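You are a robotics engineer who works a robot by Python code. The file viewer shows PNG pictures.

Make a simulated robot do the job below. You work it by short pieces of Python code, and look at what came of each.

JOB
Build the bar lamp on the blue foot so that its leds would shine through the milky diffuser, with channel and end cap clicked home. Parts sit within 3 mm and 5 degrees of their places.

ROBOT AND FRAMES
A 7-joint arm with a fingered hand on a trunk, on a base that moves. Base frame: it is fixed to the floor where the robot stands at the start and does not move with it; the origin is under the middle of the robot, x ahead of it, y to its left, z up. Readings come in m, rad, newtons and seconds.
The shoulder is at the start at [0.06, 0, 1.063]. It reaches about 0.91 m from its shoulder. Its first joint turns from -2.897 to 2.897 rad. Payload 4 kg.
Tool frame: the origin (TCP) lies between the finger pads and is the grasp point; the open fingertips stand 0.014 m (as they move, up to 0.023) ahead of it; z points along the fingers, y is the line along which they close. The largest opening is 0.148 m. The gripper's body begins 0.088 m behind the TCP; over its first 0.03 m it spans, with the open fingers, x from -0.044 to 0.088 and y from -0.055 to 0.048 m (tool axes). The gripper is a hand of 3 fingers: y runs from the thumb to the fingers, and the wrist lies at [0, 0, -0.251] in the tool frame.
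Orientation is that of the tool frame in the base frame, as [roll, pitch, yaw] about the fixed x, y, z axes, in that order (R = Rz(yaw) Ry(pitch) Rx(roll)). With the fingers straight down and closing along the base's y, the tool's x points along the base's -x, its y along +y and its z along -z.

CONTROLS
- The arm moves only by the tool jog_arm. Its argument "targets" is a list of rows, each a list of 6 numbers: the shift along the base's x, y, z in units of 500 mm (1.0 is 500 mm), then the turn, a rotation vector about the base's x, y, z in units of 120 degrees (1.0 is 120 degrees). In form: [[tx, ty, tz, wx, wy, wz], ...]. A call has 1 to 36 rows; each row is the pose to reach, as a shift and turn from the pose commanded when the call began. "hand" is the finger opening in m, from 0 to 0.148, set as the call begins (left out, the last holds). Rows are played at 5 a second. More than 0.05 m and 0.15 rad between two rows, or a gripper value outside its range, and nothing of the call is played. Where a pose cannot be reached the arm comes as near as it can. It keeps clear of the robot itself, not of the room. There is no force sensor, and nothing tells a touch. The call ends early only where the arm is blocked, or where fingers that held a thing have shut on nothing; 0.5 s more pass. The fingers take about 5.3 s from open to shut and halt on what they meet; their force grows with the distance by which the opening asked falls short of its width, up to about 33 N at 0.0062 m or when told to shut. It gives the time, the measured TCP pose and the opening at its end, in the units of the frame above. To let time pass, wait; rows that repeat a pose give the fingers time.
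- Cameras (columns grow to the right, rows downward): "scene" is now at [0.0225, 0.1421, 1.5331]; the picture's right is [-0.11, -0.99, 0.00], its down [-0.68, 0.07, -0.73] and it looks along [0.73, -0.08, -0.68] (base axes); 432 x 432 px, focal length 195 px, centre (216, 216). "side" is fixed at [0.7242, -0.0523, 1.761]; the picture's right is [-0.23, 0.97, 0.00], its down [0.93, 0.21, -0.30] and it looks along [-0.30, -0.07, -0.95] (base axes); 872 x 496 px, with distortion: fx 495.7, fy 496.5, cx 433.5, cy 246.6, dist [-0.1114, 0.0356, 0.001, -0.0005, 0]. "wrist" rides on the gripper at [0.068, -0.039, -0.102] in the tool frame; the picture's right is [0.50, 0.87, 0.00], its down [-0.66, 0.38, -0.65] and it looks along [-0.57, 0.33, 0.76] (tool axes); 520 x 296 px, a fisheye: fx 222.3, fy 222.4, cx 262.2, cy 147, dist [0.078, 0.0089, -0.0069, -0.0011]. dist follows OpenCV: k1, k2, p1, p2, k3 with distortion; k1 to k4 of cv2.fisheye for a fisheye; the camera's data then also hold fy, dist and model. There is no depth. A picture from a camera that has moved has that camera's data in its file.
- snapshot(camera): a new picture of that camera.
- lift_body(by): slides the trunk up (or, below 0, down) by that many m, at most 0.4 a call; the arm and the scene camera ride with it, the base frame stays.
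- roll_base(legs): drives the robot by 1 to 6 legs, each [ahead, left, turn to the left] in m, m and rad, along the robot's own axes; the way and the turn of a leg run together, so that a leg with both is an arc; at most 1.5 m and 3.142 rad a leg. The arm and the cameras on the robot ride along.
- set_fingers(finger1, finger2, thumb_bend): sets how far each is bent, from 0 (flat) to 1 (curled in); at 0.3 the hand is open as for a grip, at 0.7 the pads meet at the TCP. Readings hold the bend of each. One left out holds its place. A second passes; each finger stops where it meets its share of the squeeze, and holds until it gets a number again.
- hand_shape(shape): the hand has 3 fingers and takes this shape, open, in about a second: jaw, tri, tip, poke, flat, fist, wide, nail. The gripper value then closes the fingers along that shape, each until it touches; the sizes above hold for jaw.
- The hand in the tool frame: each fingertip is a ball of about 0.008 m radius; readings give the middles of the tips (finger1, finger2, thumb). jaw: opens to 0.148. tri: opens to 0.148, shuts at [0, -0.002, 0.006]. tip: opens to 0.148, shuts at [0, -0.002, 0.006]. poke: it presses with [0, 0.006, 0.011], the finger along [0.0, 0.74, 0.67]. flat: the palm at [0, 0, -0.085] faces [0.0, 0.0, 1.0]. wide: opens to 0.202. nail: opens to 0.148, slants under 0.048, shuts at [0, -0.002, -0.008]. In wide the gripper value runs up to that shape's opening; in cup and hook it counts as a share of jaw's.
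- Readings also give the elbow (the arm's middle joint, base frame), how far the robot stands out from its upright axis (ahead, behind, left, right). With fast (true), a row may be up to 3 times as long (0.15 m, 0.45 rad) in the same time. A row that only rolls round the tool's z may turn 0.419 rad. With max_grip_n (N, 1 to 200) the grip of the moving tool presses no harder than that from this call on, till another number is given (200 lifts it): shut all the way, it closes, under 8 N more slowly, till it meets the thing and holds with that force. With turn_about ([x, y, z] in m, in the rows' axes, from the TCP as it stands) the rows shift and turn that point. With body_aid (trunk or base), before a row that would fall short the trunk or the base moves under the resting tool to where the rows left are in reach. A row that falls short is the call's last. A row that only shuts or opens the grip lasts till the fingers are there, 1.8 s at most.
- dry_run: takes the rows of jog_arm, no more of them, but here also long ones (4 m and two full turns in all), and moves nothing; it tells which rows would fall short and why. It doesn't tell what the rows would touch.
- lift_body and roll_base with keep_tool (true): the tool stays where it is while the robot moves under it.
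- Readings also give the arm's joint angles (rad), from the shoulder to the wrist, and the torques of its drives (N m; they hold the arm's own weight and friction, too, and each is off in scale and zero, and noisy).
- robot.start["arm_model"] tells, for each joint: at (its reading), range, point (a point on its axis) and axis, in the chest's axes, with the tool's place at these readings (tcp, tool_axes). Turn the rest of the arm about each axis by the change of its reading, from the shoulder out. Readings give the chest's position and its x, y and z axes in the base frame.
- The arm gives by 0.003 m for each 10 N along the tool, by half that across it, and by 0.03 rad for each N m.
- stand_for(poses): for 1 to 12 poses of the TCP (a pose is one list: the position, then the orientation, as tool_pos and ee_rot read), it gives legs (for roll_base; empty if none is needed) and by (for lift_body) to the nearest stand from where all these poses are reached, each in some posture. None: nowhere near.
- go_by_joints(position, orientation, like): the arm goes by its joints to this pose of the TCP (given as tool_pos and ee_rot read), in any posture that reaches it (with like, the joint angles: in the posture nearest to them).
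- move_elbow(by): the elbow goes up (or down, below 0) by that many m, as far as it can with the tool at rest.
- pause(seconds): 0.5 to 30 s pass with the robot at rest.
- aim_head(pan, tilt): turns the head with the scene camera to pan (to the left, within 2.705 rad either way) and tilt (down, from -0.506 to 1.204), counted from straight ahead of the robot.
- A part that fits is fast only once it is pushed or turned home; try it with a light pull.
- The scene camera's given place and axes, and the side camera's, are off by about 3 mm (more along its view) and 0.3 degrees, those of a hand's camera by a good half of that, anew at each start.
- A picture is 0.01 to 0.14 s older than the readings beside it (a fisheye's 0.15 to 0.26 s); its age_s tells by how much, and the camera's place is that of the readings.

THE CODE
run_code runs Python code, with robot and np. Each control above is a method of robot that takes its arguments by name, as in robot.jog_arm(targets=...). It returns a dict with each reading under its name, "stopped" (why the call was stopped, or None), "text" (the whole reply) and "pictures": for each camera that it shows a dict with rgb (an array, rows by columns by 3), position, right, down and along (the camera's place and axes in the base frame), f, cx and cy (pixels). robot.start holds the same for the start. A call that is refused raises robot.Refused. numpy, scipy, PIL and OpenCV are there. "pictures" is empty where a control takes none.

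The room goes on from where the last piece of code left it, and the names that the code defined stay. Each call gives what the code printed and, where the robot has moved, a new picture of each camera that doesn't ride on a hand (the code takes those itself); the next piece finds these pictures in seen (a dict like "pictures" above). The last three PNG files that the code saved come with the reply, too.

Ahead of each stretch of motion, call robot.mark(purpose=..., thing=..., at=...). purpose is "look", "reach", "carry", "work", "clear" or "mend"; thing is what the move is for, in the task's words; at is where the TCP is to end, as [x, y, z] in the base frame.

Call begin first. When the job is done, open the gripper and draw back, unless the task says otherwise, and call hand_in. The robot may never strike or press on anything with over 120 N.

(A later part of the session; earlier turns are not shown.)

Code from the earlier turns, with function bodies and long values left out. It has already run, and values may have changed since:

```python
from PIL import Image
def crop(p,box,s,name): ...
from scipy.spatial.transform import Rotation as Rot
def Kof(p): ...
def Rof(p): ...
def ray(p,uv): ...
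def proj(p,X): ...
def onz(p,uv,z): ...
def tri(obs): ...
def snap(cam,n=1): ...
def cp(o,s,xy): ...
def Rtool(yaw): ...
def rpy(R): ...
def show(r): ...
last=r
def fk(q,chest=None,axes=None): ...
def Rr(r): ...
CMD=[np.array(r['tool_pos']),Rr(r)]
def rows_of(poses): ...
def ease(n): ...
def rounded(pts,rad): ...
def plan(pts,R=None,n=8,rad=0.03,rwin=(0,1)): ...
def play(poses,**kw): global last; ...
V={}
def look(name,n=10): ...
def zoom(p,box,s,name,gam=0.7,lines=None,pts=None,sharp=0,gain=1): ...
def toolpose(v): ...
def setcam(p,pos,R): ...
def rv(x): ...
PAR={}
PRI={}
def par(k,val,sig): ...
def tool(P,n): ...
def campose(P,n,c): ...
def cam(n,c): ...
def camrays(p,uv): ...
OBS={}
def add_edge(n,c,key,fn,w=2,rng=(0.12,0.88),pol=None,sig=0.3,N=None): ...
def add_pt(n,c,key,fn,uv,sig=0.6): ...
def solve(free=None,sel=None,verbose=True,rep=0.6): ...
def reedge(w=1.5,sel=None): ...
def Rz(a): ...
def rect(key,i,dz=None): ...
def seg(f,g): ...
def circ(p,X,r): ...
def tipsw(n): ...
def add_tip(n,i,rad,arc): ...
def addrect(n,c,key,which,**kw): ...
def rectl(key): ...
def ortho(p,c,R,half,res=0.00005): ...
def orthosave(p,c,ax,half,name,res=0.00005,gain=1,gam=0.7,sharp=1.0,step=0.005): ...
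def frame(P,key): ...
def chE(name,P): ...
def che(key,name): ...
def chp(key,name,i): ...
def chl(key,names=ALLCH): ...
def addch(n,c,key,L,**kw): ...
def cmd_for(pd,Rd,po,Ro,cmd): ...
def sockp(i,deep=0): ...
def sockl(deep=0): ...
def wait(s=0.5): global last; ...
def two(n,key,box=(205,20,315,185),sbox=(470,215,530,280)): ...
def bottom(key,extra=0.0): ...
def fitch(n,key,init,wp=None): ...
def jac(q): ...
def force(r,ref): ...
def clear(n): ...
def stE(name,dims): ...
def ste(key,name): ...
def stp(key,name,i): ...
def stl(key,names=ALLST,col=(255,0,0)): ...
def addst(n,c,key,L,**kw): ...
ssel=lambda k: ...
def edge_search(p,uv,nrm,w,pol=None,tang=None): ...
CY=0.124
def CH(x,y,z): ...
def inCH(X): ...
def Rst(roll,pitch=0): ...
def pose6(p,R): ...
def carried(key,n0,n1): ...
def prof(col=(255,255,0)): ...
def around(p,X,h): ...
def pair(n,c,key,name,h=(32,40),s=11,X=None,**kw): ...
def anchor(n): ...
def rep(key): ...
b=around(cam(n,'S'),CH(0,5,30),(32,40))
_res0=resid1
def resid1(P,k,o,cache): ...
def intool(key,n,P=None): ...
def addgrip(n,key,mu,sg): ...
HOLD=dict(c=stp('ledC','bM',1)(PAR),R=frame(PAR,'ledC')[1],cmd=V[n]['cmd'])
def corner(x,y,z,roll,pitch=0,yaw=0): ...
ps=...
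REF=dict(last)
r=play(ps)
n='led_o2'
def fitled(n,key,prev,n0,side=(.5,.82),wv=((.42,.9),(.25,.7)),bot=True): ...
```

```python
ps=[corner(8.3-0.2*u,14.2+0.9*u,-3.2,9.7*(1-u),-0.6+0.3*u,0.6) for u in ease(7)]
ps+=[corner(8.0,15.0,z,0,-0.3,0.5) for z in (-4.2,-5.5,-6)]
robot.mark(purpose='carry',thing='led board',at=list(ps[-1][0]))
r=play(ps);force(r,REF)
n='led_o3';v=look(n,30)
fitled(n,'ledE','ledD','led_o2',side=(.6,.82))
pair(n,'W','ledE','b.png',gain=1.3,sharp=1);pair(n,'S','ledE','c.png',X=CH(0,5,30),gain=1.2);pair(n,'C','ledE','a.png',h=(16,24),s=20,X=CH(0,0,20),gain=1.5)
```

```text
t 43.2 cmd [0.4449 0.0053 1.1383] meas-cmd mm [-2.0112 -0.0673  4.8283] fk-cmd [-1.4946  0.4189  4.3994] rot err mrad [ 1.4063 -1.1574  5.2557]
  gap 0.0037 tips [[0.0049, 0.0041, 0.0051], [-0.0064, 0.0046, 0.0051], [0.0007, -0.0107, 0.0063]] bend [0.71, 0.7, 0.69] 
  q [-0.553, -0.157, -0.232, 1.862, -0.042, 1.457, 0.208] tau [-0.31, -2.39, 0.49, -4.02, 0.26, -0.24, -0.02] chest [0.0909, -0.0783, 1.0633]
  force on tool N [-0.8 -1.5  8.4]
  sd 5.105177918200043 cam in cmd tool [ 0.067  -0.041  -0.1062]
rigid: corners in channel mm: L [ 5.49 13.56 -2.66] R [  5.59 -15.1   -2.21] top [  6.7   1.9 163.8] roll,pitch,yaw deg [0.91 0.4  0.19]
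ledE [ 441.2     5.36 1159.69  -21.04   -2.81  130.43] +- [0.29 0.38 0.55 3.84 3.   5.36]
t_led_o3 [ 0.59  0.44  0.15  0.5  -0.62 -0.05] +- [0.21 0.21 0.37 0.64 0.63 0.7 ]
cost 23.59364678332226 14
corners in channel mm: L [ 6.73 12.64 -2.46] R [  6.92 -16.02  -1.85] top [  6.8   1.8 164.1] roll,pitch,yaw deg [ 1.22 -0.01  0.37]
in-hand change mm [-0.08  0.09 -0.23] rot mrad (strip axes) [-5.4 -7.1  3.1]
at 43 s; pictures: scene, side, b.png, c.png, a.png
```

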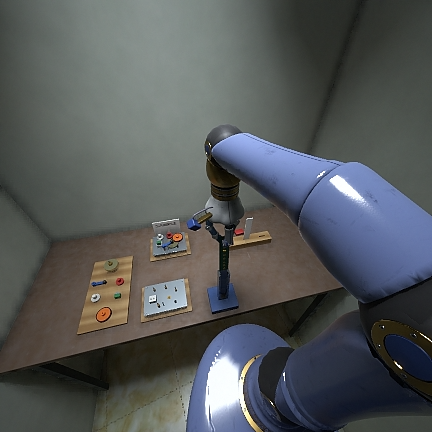

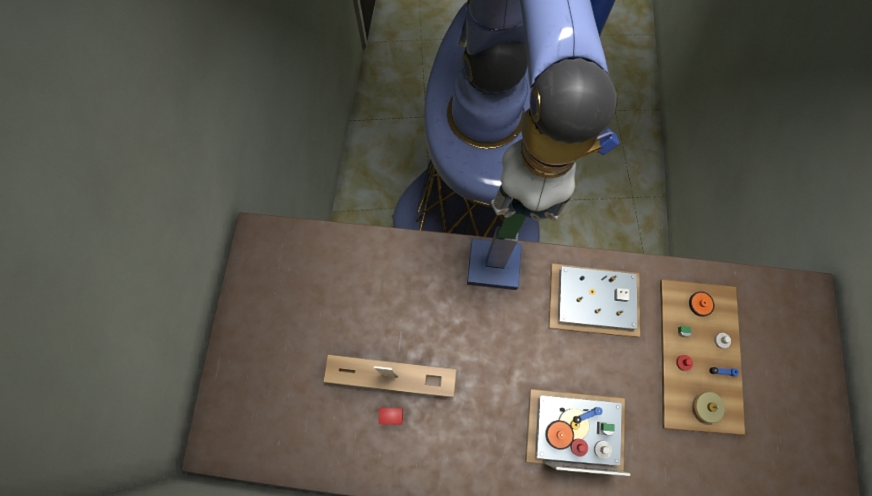

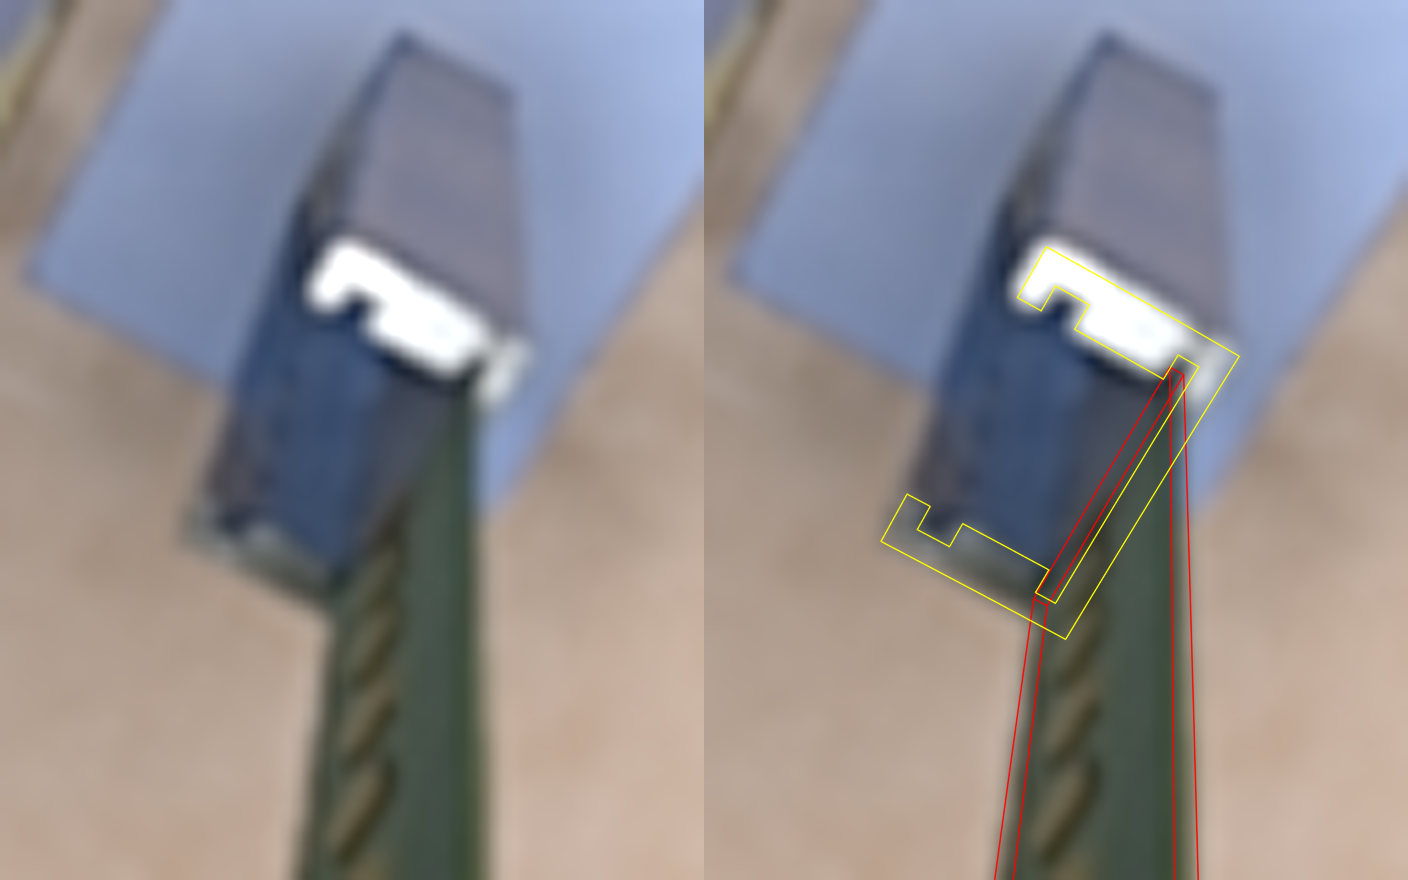

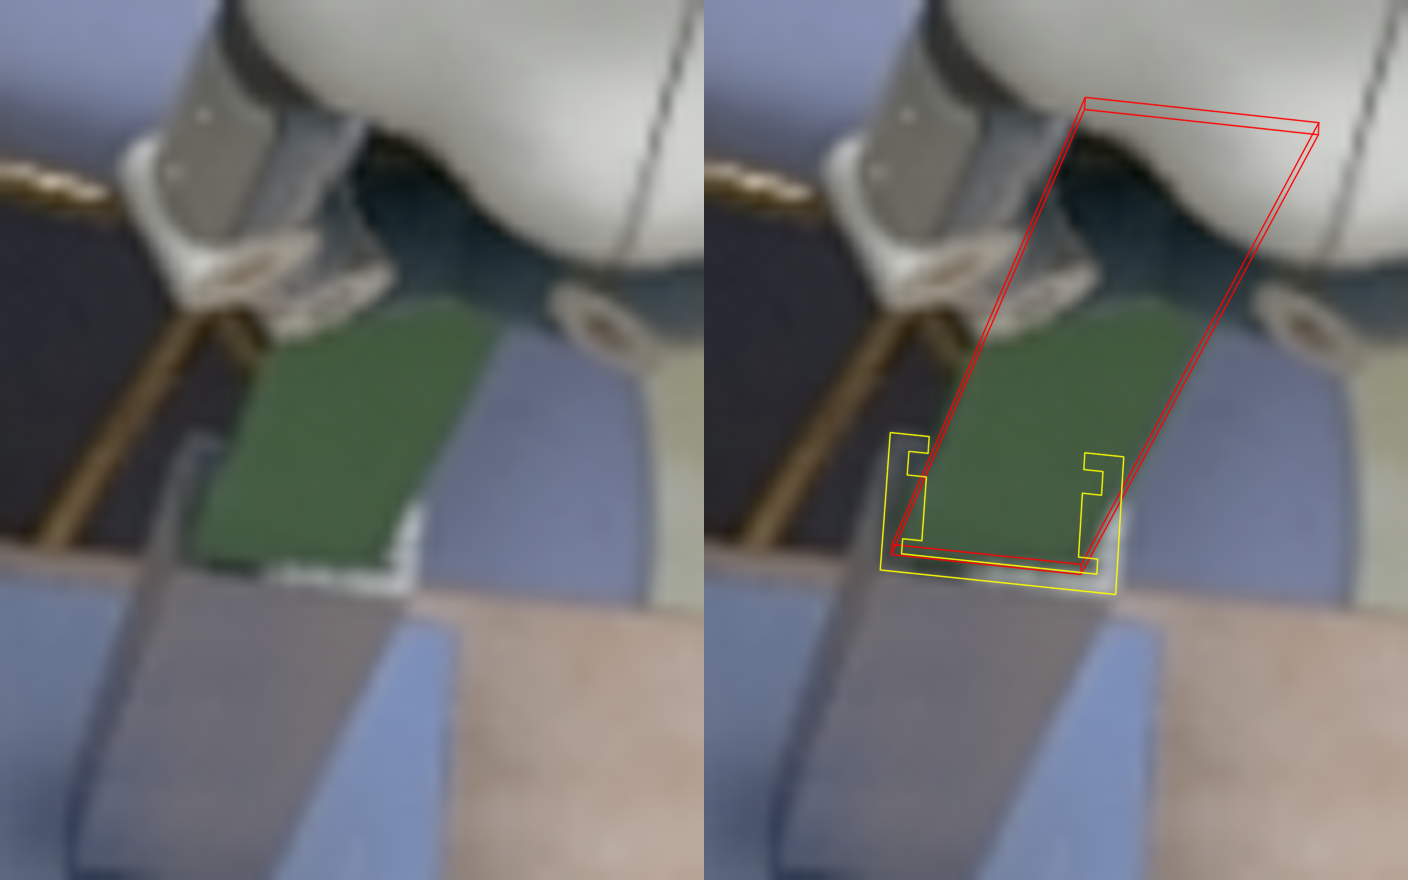

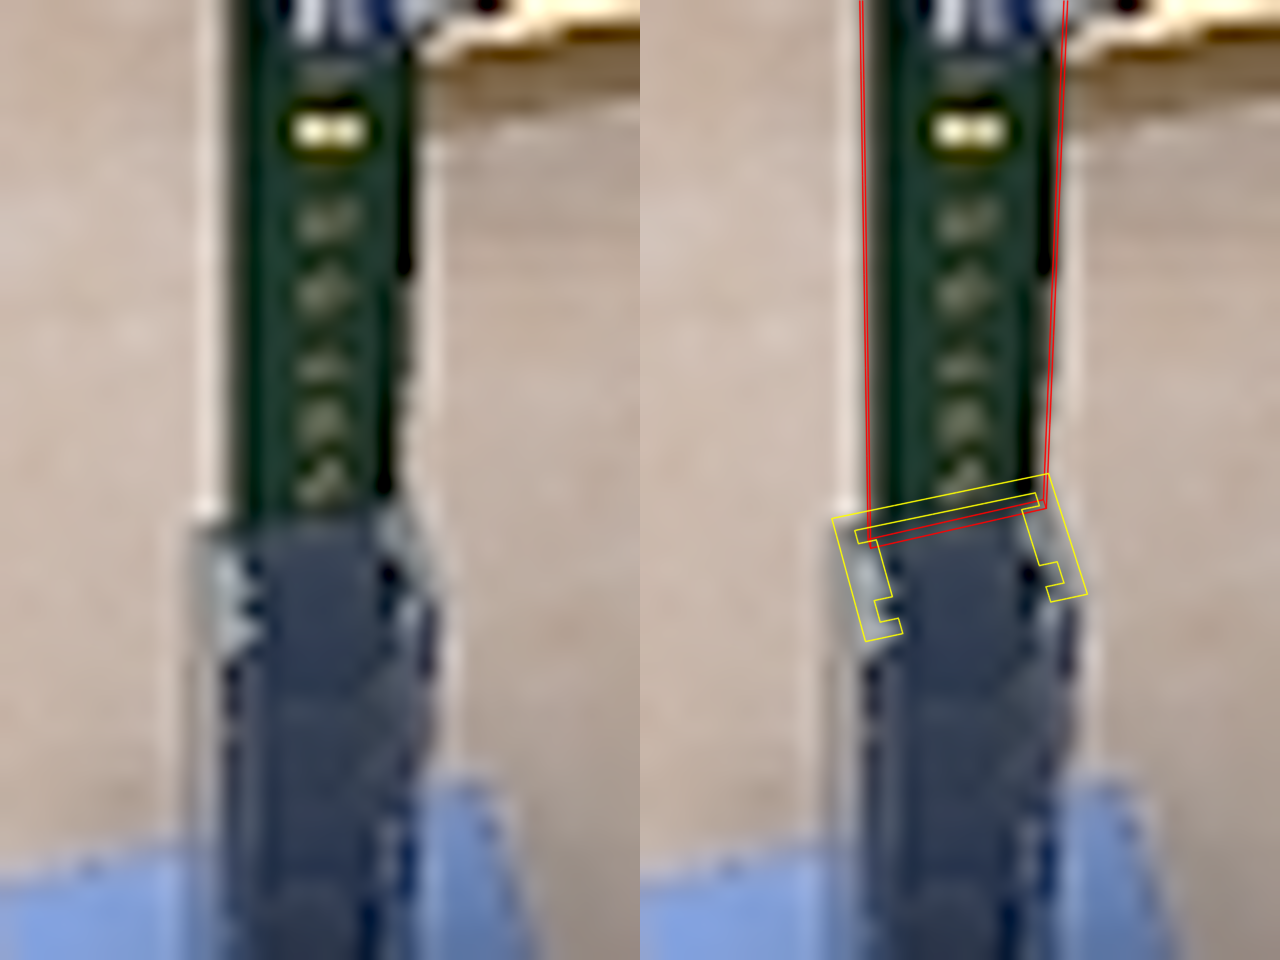

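```python
PAR['ledd'][2]=0.1641;PRI['ledd'][0][2]=0.1641;PRI['ledd'][1][2]=0.0003
for key,m in (('ledC','led_o1'),('ledD','led_o2'),('ledE','led_o3')):
    solve([key,'t_'+m],lambda k:k[0]==m,verbose=False);rep(key);tp,tR=tool(PAR,m)
    print('   corner in tool',((stp(key,'bM',1)(PAR)-tp)@tR*1e3).round(2),'tool-cmd',((tp-V[m]['cmd'][0])*1e3).round(2),(Rot.from_matrix(tR@V[m]['cmd'][1].T).as_rotvec()*1e3).round(1))
tp,tR=tool(PAR,n)
HOLD=dict(c=stp('ledE','bM',1)(PAR),R=frame(PAR,'ledE')[1],cmd=(np.r_[CMD[0][:2],tp[2]-0.0012],CMD[1].copy()))
ps=[corner(6.7,12.6,-1,1.2,0,0.4),corner(6.7,12.6,1.0,1.6,0,0.4)]+[corner(6.7-1.5*u,12.6-2.6*u,1.2,1.6+8.4*u,0,0.4) for u in ease(5)];ps.append(ps[-1])
robot.mark(purpose='mend',thing='led board',at=list(ps[-1][0]))
r=play(ps);force(r,REF)
n='led_o4';v=look(n,30)
fitled(n,'ledF','ledE','led_o3')
tp,tR=tool(PAR,n);print('   corner in tool',((stp('ledF','bM',1)(PAR)-tp)@tR*1e3).round(2))
pair(n,'W','ledF','b.png',gain=1.5,sharp=1);pair(n,'S','ledF','c.png',X=CH(0,5,30),gain=1.2)
ims=[]
for m in ('led_up','led_o1','led_o2','led_o3','led_o4'):
    zoom(V[m]['W'],(235,25,285,175),6,'a.png',gain=1.6);ims.append(np.array(Image.open('a.png')))
Image.fromarray(np.hstack(ims)).save('a.png')
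```

```text
corners in channel mm: L [3.6  8.74 8.41] R [  4.05 -19.53  13.08] top [  0.5  21.3 172.6] roll,pitch,yaw deg [ 9.32 -1.17  0.9 ]
   corner in tool [ 16.3    1.87 148.18] tool-cmd [-0.13 -0.86  1.04] [1.3 2.8 0.3]
corners in channel mm: L [ 6.59 13.18 -0.26] R [  6.57 -15.     4.97] top [  5.8  29.  163.7] roll,pitch,yaw deg [10.45 -0.27 -0.05]
   corner in tool [ 13.76  -0.73 147.59] tool-cmd [-0.87 -0.05  1.77] [ 4.1 -6.2  2.8]
corners in channel mm: L [ 6.73 12.68 -0.3 ] R [  6.92 -15.97   0.31] top [  6.8   1.8 164.1] roll,pitch,yaw deg [ 1.22 -0.01  0.37]
   corner in tool [ 12.8    0.48 147.41] tool-cmd [-0.91  0.05  4.56] [ 1.9 -2.1  5.5]
t 44.9 cmd [0.4408 0.0247 1.1432] meas-cmd mm [-0.3015  1.5966  0.6412] fk-cmd [-0.3501  1.1209  0.7975] rot err mrad [ 2.5531  0.168  -4.0832]
  gap 0.0035 tips [[0.0059, 0.0049, 0.0053], [-0.0064, 0.0046, 0.0051], [0.0007, -0.0107, 0.0063]] bend [0.71, 0.7, 0.69] 
  q [-0.602, -0.112, -0.126, 1.827, -0.157, 1.506, 0.382] tau [-0.24, -5.85, 0.11, -6.45, -0.02, 0.11, -0.06] chest [0.0913, -0.0781, 1.0632]
  force on tool N [ 0.3 -0.1 -1. ]
  sd 4.184521251921842 cam in cmd tool [ 0.067  -0.0386 -0.1026]
rigid: corners in channel mm: L [ 5.41 10.23  0.77] R [  5.36 -18.01   5.67] top [  5.8  24.2 164.9] roll,pitch,yaw deg [ 9.79  0.13 -0.1 ]
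no edge led_o4 W ledF_vFR_0.42
ledF [ 436.64   27.14 1160.34 -146.76  -45.9   116.99] +- [0.29 0.43 0.53 5.64 5.51 5.78]
t_led_o4 [-0.39 -0.45  0.36  0.35  0.02 -0.14] +- [0.2  0.25 0.36 0.65 0.62 0.7 ]
cost 29.52596789580228 13
corners in channel mm: L [ 9.57 13.44  0.4 ] R [  9.31 -14.89   4.72] top [  5.   24.  164.7] roll,pitch,yaw deg [ 8.64 -1.56 -0.52]
in-hand change mm [-0.09 -0.77  0.21] rot mrad (strip axes) [ 20.5 -29.4  -7.6]
   corner in tool [ 16.1    4.61 147.14]
at 45 s; pictures: scene, side, b.png, c.png, a.png
```

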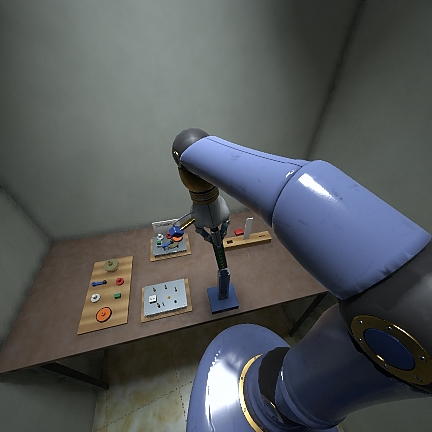

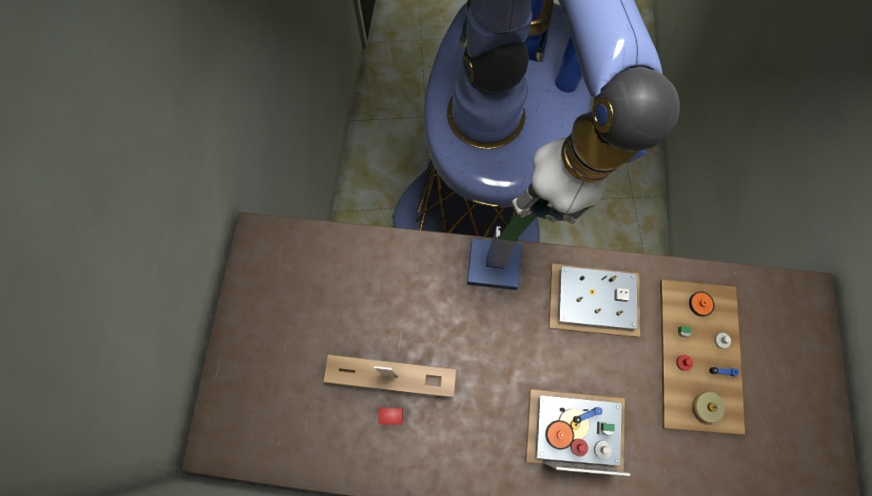

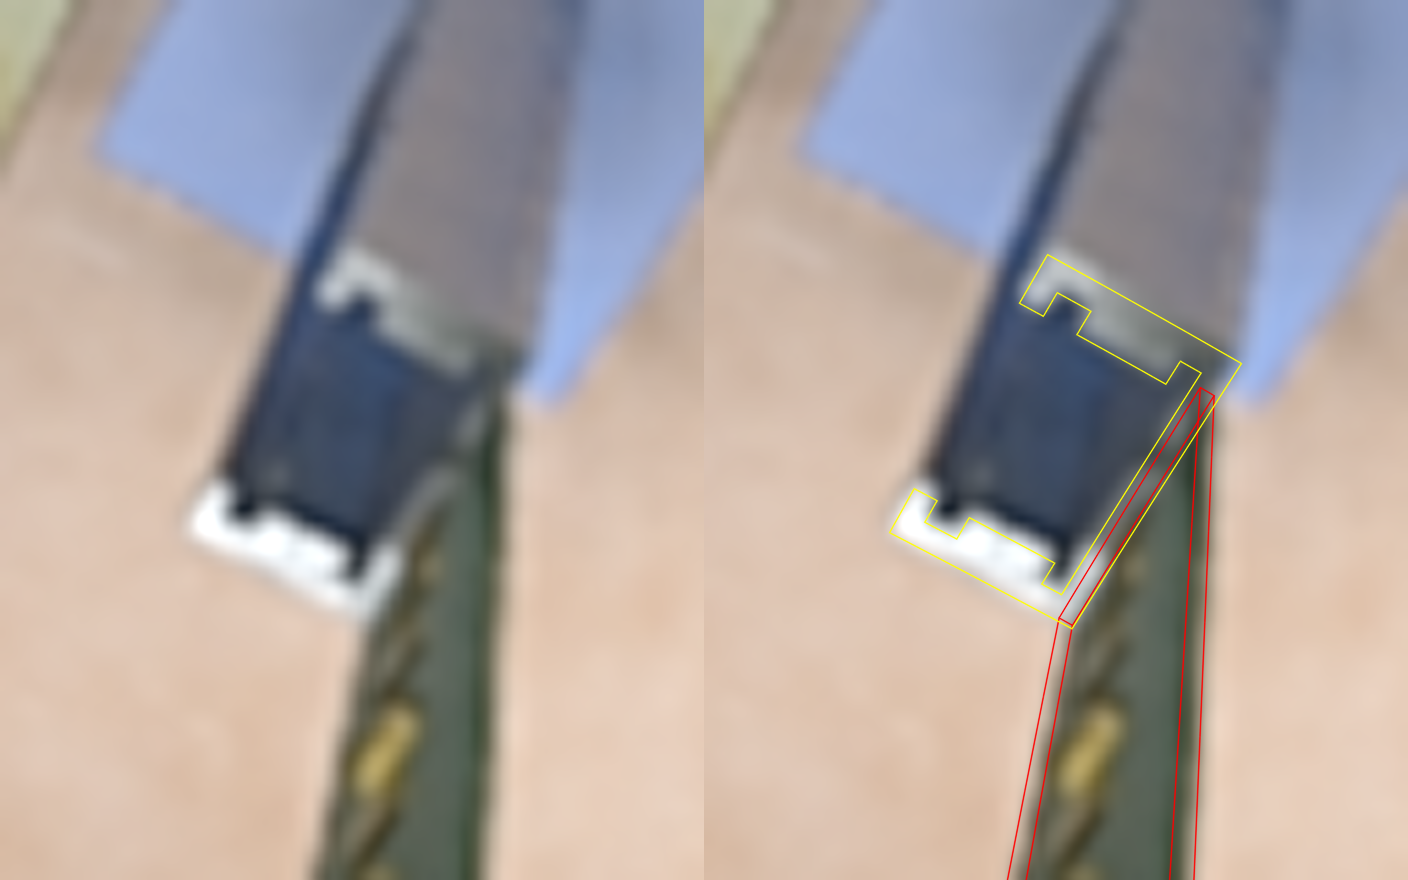

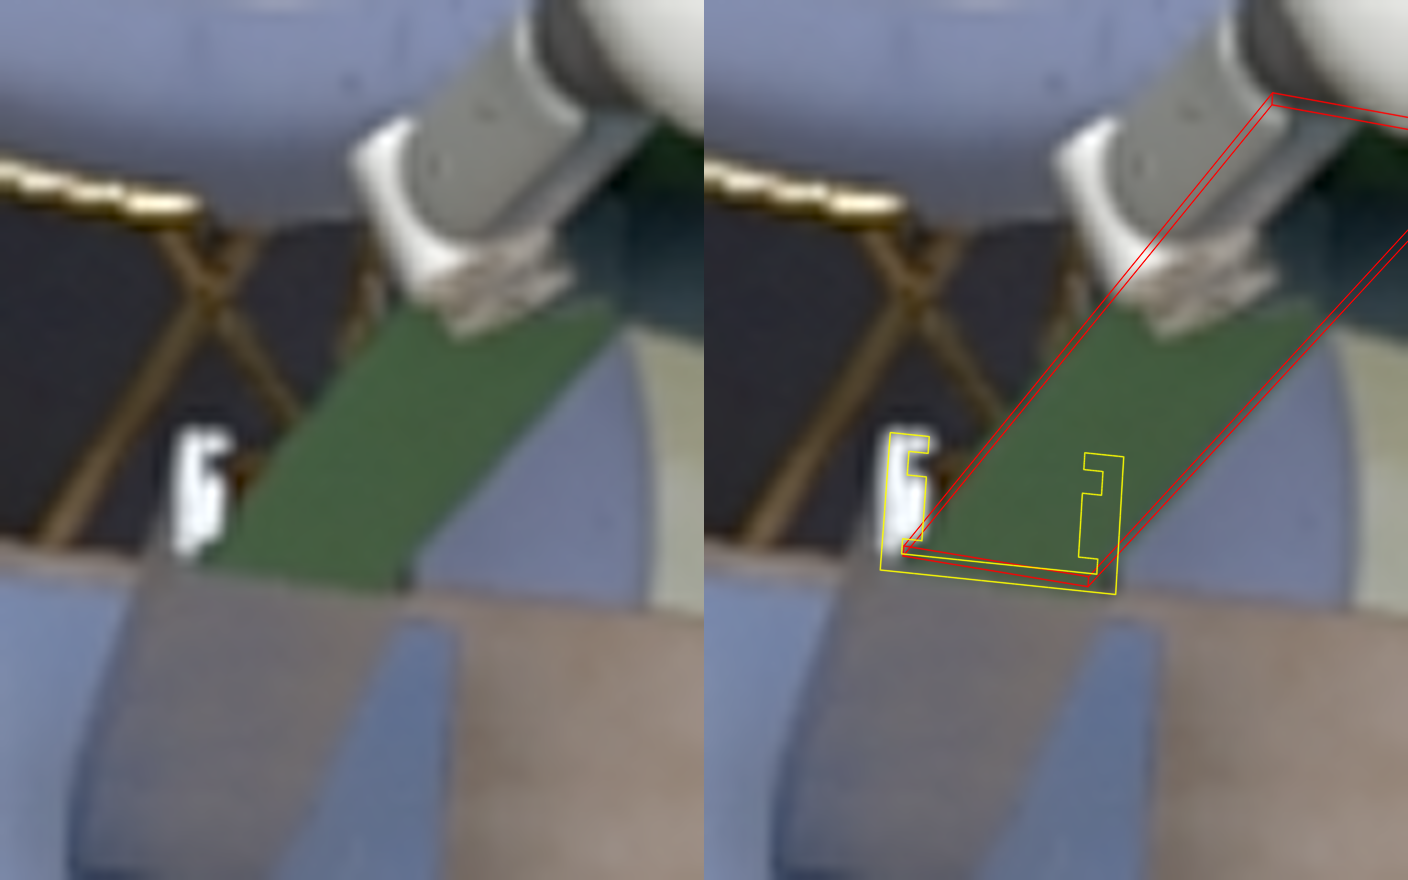

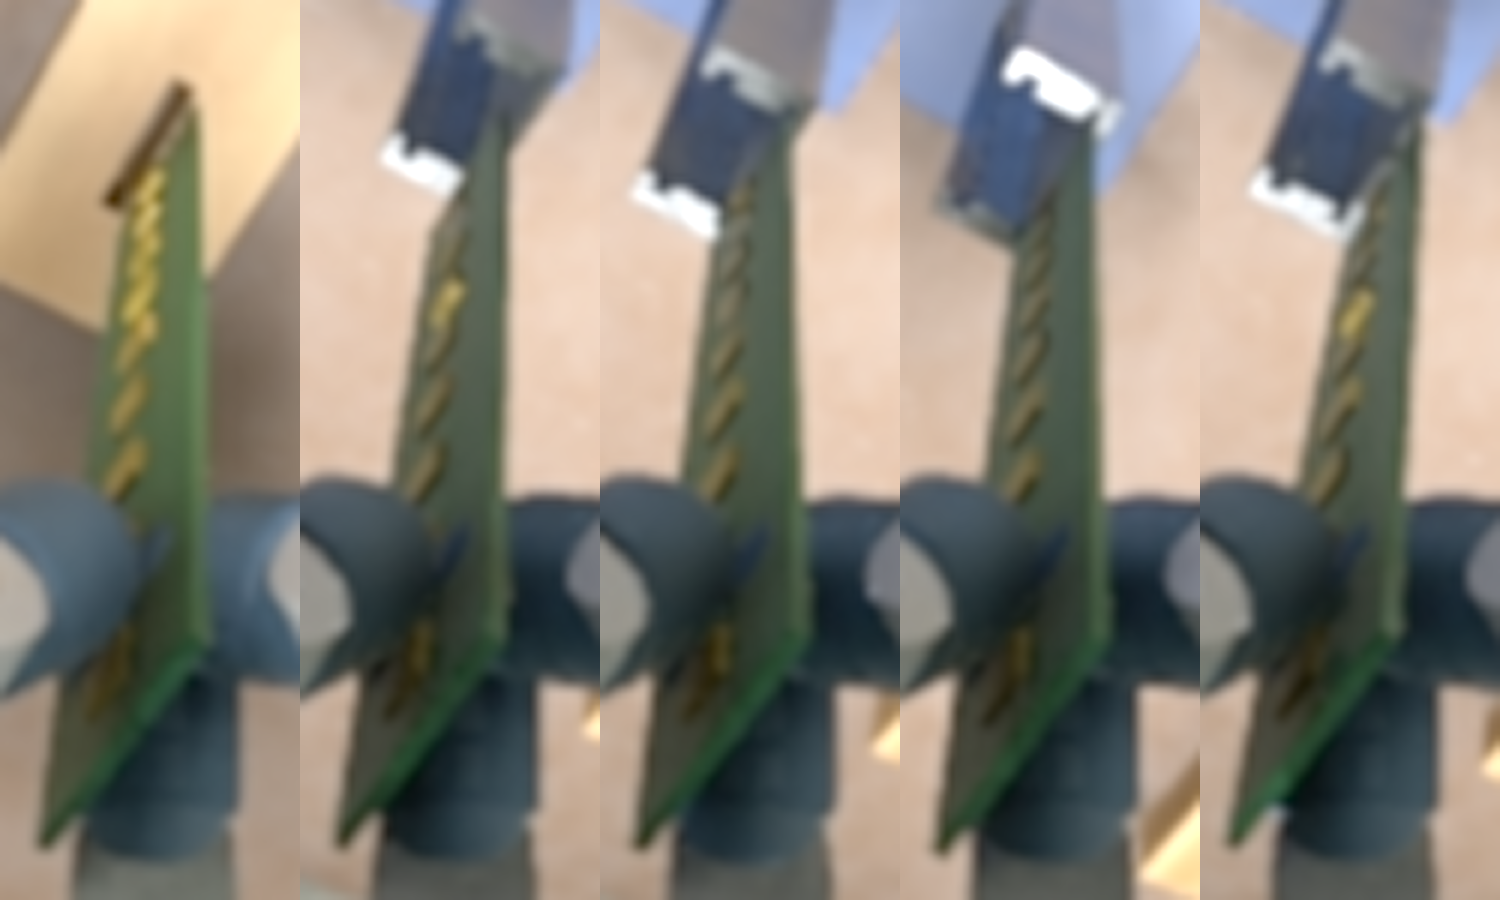

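```python
def ctool(key,n): tp,tR=tool(PAR,n);print('   corner in tool',((stp(key,'bM',1)(PAR)-tp)@tR*1e3).round(2),'t',V[n]['r']['time'],'tool-cmd',((tp-V[n]['cmd'][0])*1e3).round(2),(Rot.from_matrix(tR@V[n]['cmd'][1].T).as_rotvec()*1e3).round(1))
PAR['ledF'][4]-=0.008;sel=lambda k:k[0]==n
addst(n,'W','ledF',[('vFR',.42,.95),('vBL',.25,.9),('bF',.05,.25)],w=2);addst(n,'S','ledF',[('bB',.2,.8),('vFR',.5,.85),('vBL',.5,.85)],w=2,pol=(-.5,1,-.5))
solve(['ledF','t_'+n],sel,verbose=False);reedge(1.5,sel);solve(['ledF','t_'+n],sel);rep('ledF');ctool('ledF',n)
for k,o in OBS.items():
    if k[0]==n: e=resid1(PAR,k,o,{});print(k,len(e),e.mean().round(2),e.std().round(2))
pair(n,'W','ledF','b.png',gain=1.5,sharp=1);pair(n,'S','ledF','c.png',X=CH(0,5,30),gain=1.2)
A=Rz(CY);Image.fromarray(np.vstack([np.hstack([orthosave(cam(m,c),CH(0,0,0),(A[:,1],A[:,0]),(0.022,0.016),None,res=0.00007,gain=1.3) for c in 'WS']) for m in ('led_o3','led_o4')])).save('a.png')
```

```text
ledF [ 436.75   27.17 1160.2  -153.98  -56.17  121.41] +- [0.26 0.4  0.44 3.69 1.76 5.01]
t_led_o4 [-0.27 -0.34  0.25  0.25  0.18 -0.13] +- [0.19 0.23 0.34 0.64 0.62 0.7 ]
cost 36.893184009557785 16
corners in channel mm: L [11.14 12.08  0.4 ] R [ 10.98 -16.22   4.96] top [  5.1  24.  164.6] roll,pitch,yaw deg [ 9.11 -2.09 -0.32]
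   corner in tool [ 14.68   6.09 147.22] t 44.9 tool-cmd [-0.2   0.17  0.63] [ 4.2  1.2 -3.3]
('led_o4', 'W', 'foot_e0_0.03') 9 0.07 0.11
('led_o4', 'W', 'foot_e2_0.25') 22 0.16 0.11
('led_o4', 'W', 'foot_e3_0.65') 9 -0.45 0.06
('led_o4', 'W', 'chH_tR_0.10') 6 -0.55 0.24
('led_o4', 'W', 'chH_vFR_0.04') 10 0.4 0.06
('led_o4', 'W', 'chH_vBL_0.08') 17 -0.01 0.12
('led_o4', 'W', 'ledF_vFR_0.01') 11 -0.07 0.08
('led_o4', 'W', 'ledF_vBL_0.25') 24 -0.36 0.15
('led_o4', 'W', 'ledF_vBL_0.01') 12 0.17 0.09
('led_o4', 'W', 'ledF_tB_0.15') 20 -0.02 0.29
('led_o4', 'S', 'ledF_vFR_0.50') 11 -0.14 0.29
('led_o4', 'S', 'ledF_vBL_0.50') 12 -0.06 0.18
('led_o4', 'G', 'grip') 4 -0.02 0.06
('led_o4', 'W', 'ledF_vFR_0.42') 24 0.06 0.08
('led_o4', 'W', 'ledF_bF_0.05') 3 -0.01 0.02
('led_o4', 'S', 'ledF_bB_0.20') 6 0.15 0.1
at 45 s; pictures: b.png, c.png, a.png
```

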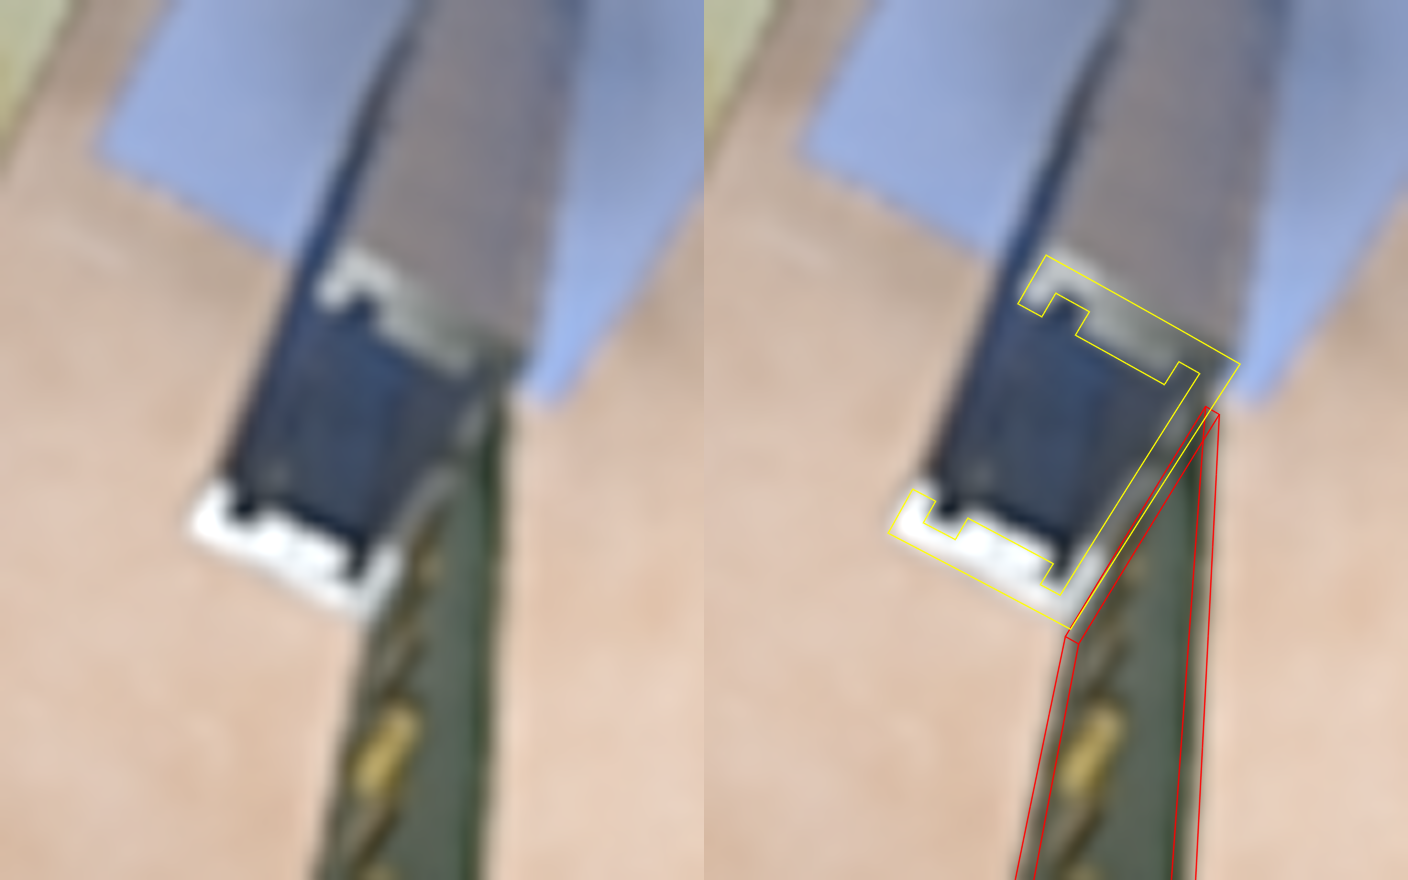

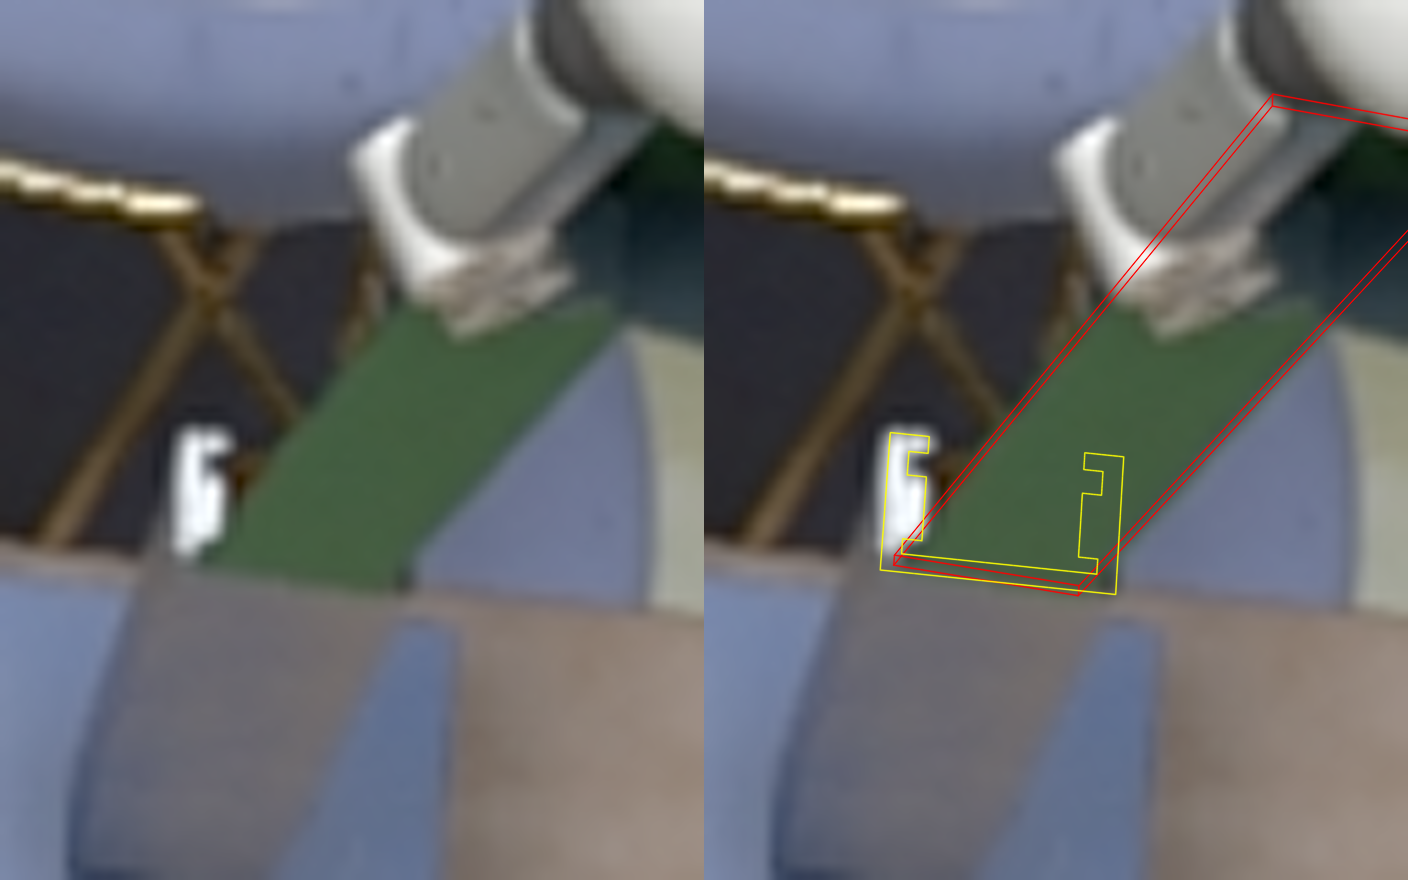

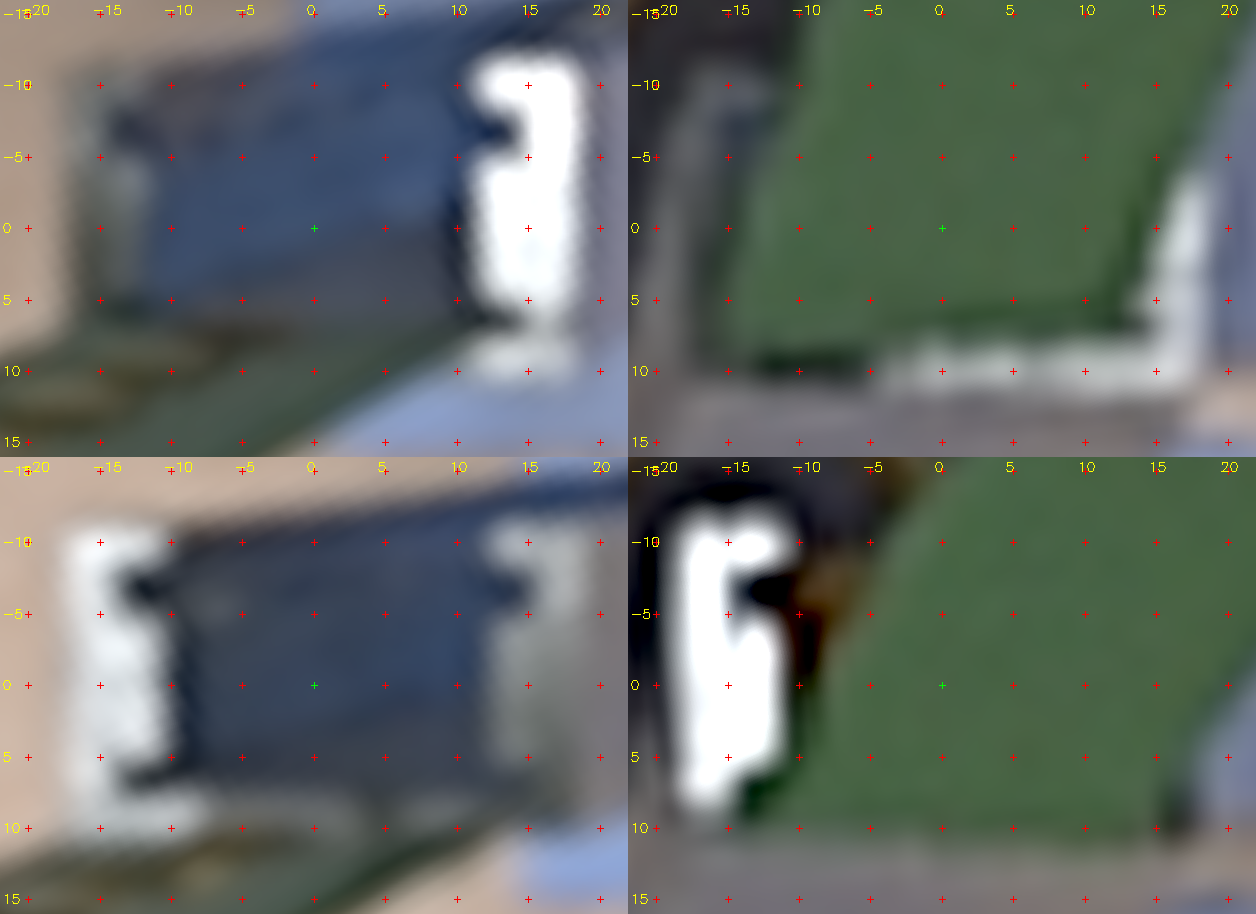

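```python
HOLD=dict(c=stp('ledF','bM',1)(PAR),R=frame(PAR,'ledF')[1],cmd=V[n]['cmd']);REF=dict(last)
o=(10.5,-1.2,0.3)
ps=[corner(10.3,11.9,1.5,9.3,-2,-0.2),corner(7,10.8,1.8,9.9,-1.6,0.1),corner(4,9.9,1.2,*o),corner(3.3,9.6,-0.5,*o),corner(3.8,9.6,-2.6,*o),corner(6,9.6,-3.1,*o),corner(8.2,9.8,-3.1,*o),corner(8.4,11.5,-3.3,*o),corner(8.4,13.8,-3.7,*o),corner(8.4,15.3,-4.0,*o),corner(8.4,15.5,-4.0,*o)]
robot.mark(purpose='mend',thing='led board',at=list(ps[-1][0]))
r=play(ps);force(r,REF)
n='led_o5';v=look(n,30)
def fitled(n,key,prev,n0,c0=None,side=(.5,.82),wv=((.42,.9),(.25,.7)),extra=None):
    anchor(n);pi,Ri=intool(prev,n0);tp,tR=tool(PAR,n);par(key,pose6(tp+tR@pi,tR@Ri),[.01]*3+[.2]*3);print('rigid:',end=' ');rep(key)
    if c0 is not None:
        d=(CH(c0[0],c0[1],0)-stp(key,'bM',1)(PAR))/0.164;PAR[key][3]+=d[1];PAR[key][4]-=d[0]
    addst(n,'W',key,[('vFR',)+wv[0],('vFR',.01,.1),('vBL',)+wv[1]],w=2.5)
    addst(n,'W',key,[('vBL',.01,.12),'tB'],w=2,pol=(0,1,-1),sig=0.4)
    addst(n,'S',key,[('vFR',)+side,('vBL',)+side],w=2,pol=(-.5,1,-.5))
    addgrip(n,key,pi*1e3,np.array([.5,.7,.5]));sel=lambda k:k[0]==n
    solve([key,'t_'+n],sel,verbose=False);reedge(1.2,sel);solve([key,'t_'+n],sel);rep(key);ctool(key,n)
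def plan_view(n,name):
    A=Rz(CY);Image.fromarray(np.hstack([orthosave(cam(n,c),CH(0,0,0),(A[:,1],A[:,0]),(0.022,0.018),None,res=0.00006,gain=1.3) for c in 'WS'])).save(name)
fitled(n,'ledG','ledF','led_o4',c0=(7,13.3))
pair(n,'W','ledG','b.png',gain=1.5,sharp=1);pair(n,'S','ledG','c.png',X=CH(0,5,30),gain=1.2);plan_view(n,'a.png')
```

```text
t 47.4 cmd [0.4395 0.0315 1.1385] meas-cmd mm [-0.9101 -0.2744  0.6769] fk-cmd [-0.8347  0.7578  0.8949] rot err mrad [4.1874 0.3048 0.9065]
  gap 0.0037 tips [[0.0059, 0.0049, 0.0053], [-0.0064, 0.0046, 0.0051], [0.0007, -0.0107, 0.0063]] bend [0.71, 0.71, 0.69] 
  q [-0.611, -0.091, -0.106, 1.824, -0.168, 1.515, 0.401] tau [-0.53, -6.43, 0.32, -6.07, -0.06, 0.02, 0.02] chest [0.0913, -0.078, 1.0632]
  force on tool N [ 0.  -0.   0.3]
  sd 3.7887064235190127 cam in cmd tool [ 0.0667 -0.04   -0.1033]
rigid: corners in channel mm: L [ 8.34 15.36 -3.79] R [  8.49 -12.83   1.41] top [  4.6  31.  160.2] roll,pitch,yaw deg [10.37 -1.33  0.3 ]
ledG [ 435.68   34.36 1155.77 -186.1   -33.24  136.26] +- [0.29 0.44 0.52 5.36 3.78 5.18]
t_led_o5 [ 0.36  0.43  0.09  0.45 -0.41 -0.04] +- [0.2  0.24 0.35 0.64 0.63 0.7 ]
cost 20.17179553177072 14
corners in channel mm: L [ 6.36 14.57 -3.72] R [  6.69 -13.58   1.66] top [  4.9  31.3 160.1] roll,pitch,yaw deg [10.75 -0.57  0.65]
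   corner in tool [ 13.83   4.09 147.43] t 47.4 tool-cmd [-0.38 -0.05  0.89] [5.2 0.4 0.7]
at 47 s; pictures: scene, side, b.png, c.png, a.png
```

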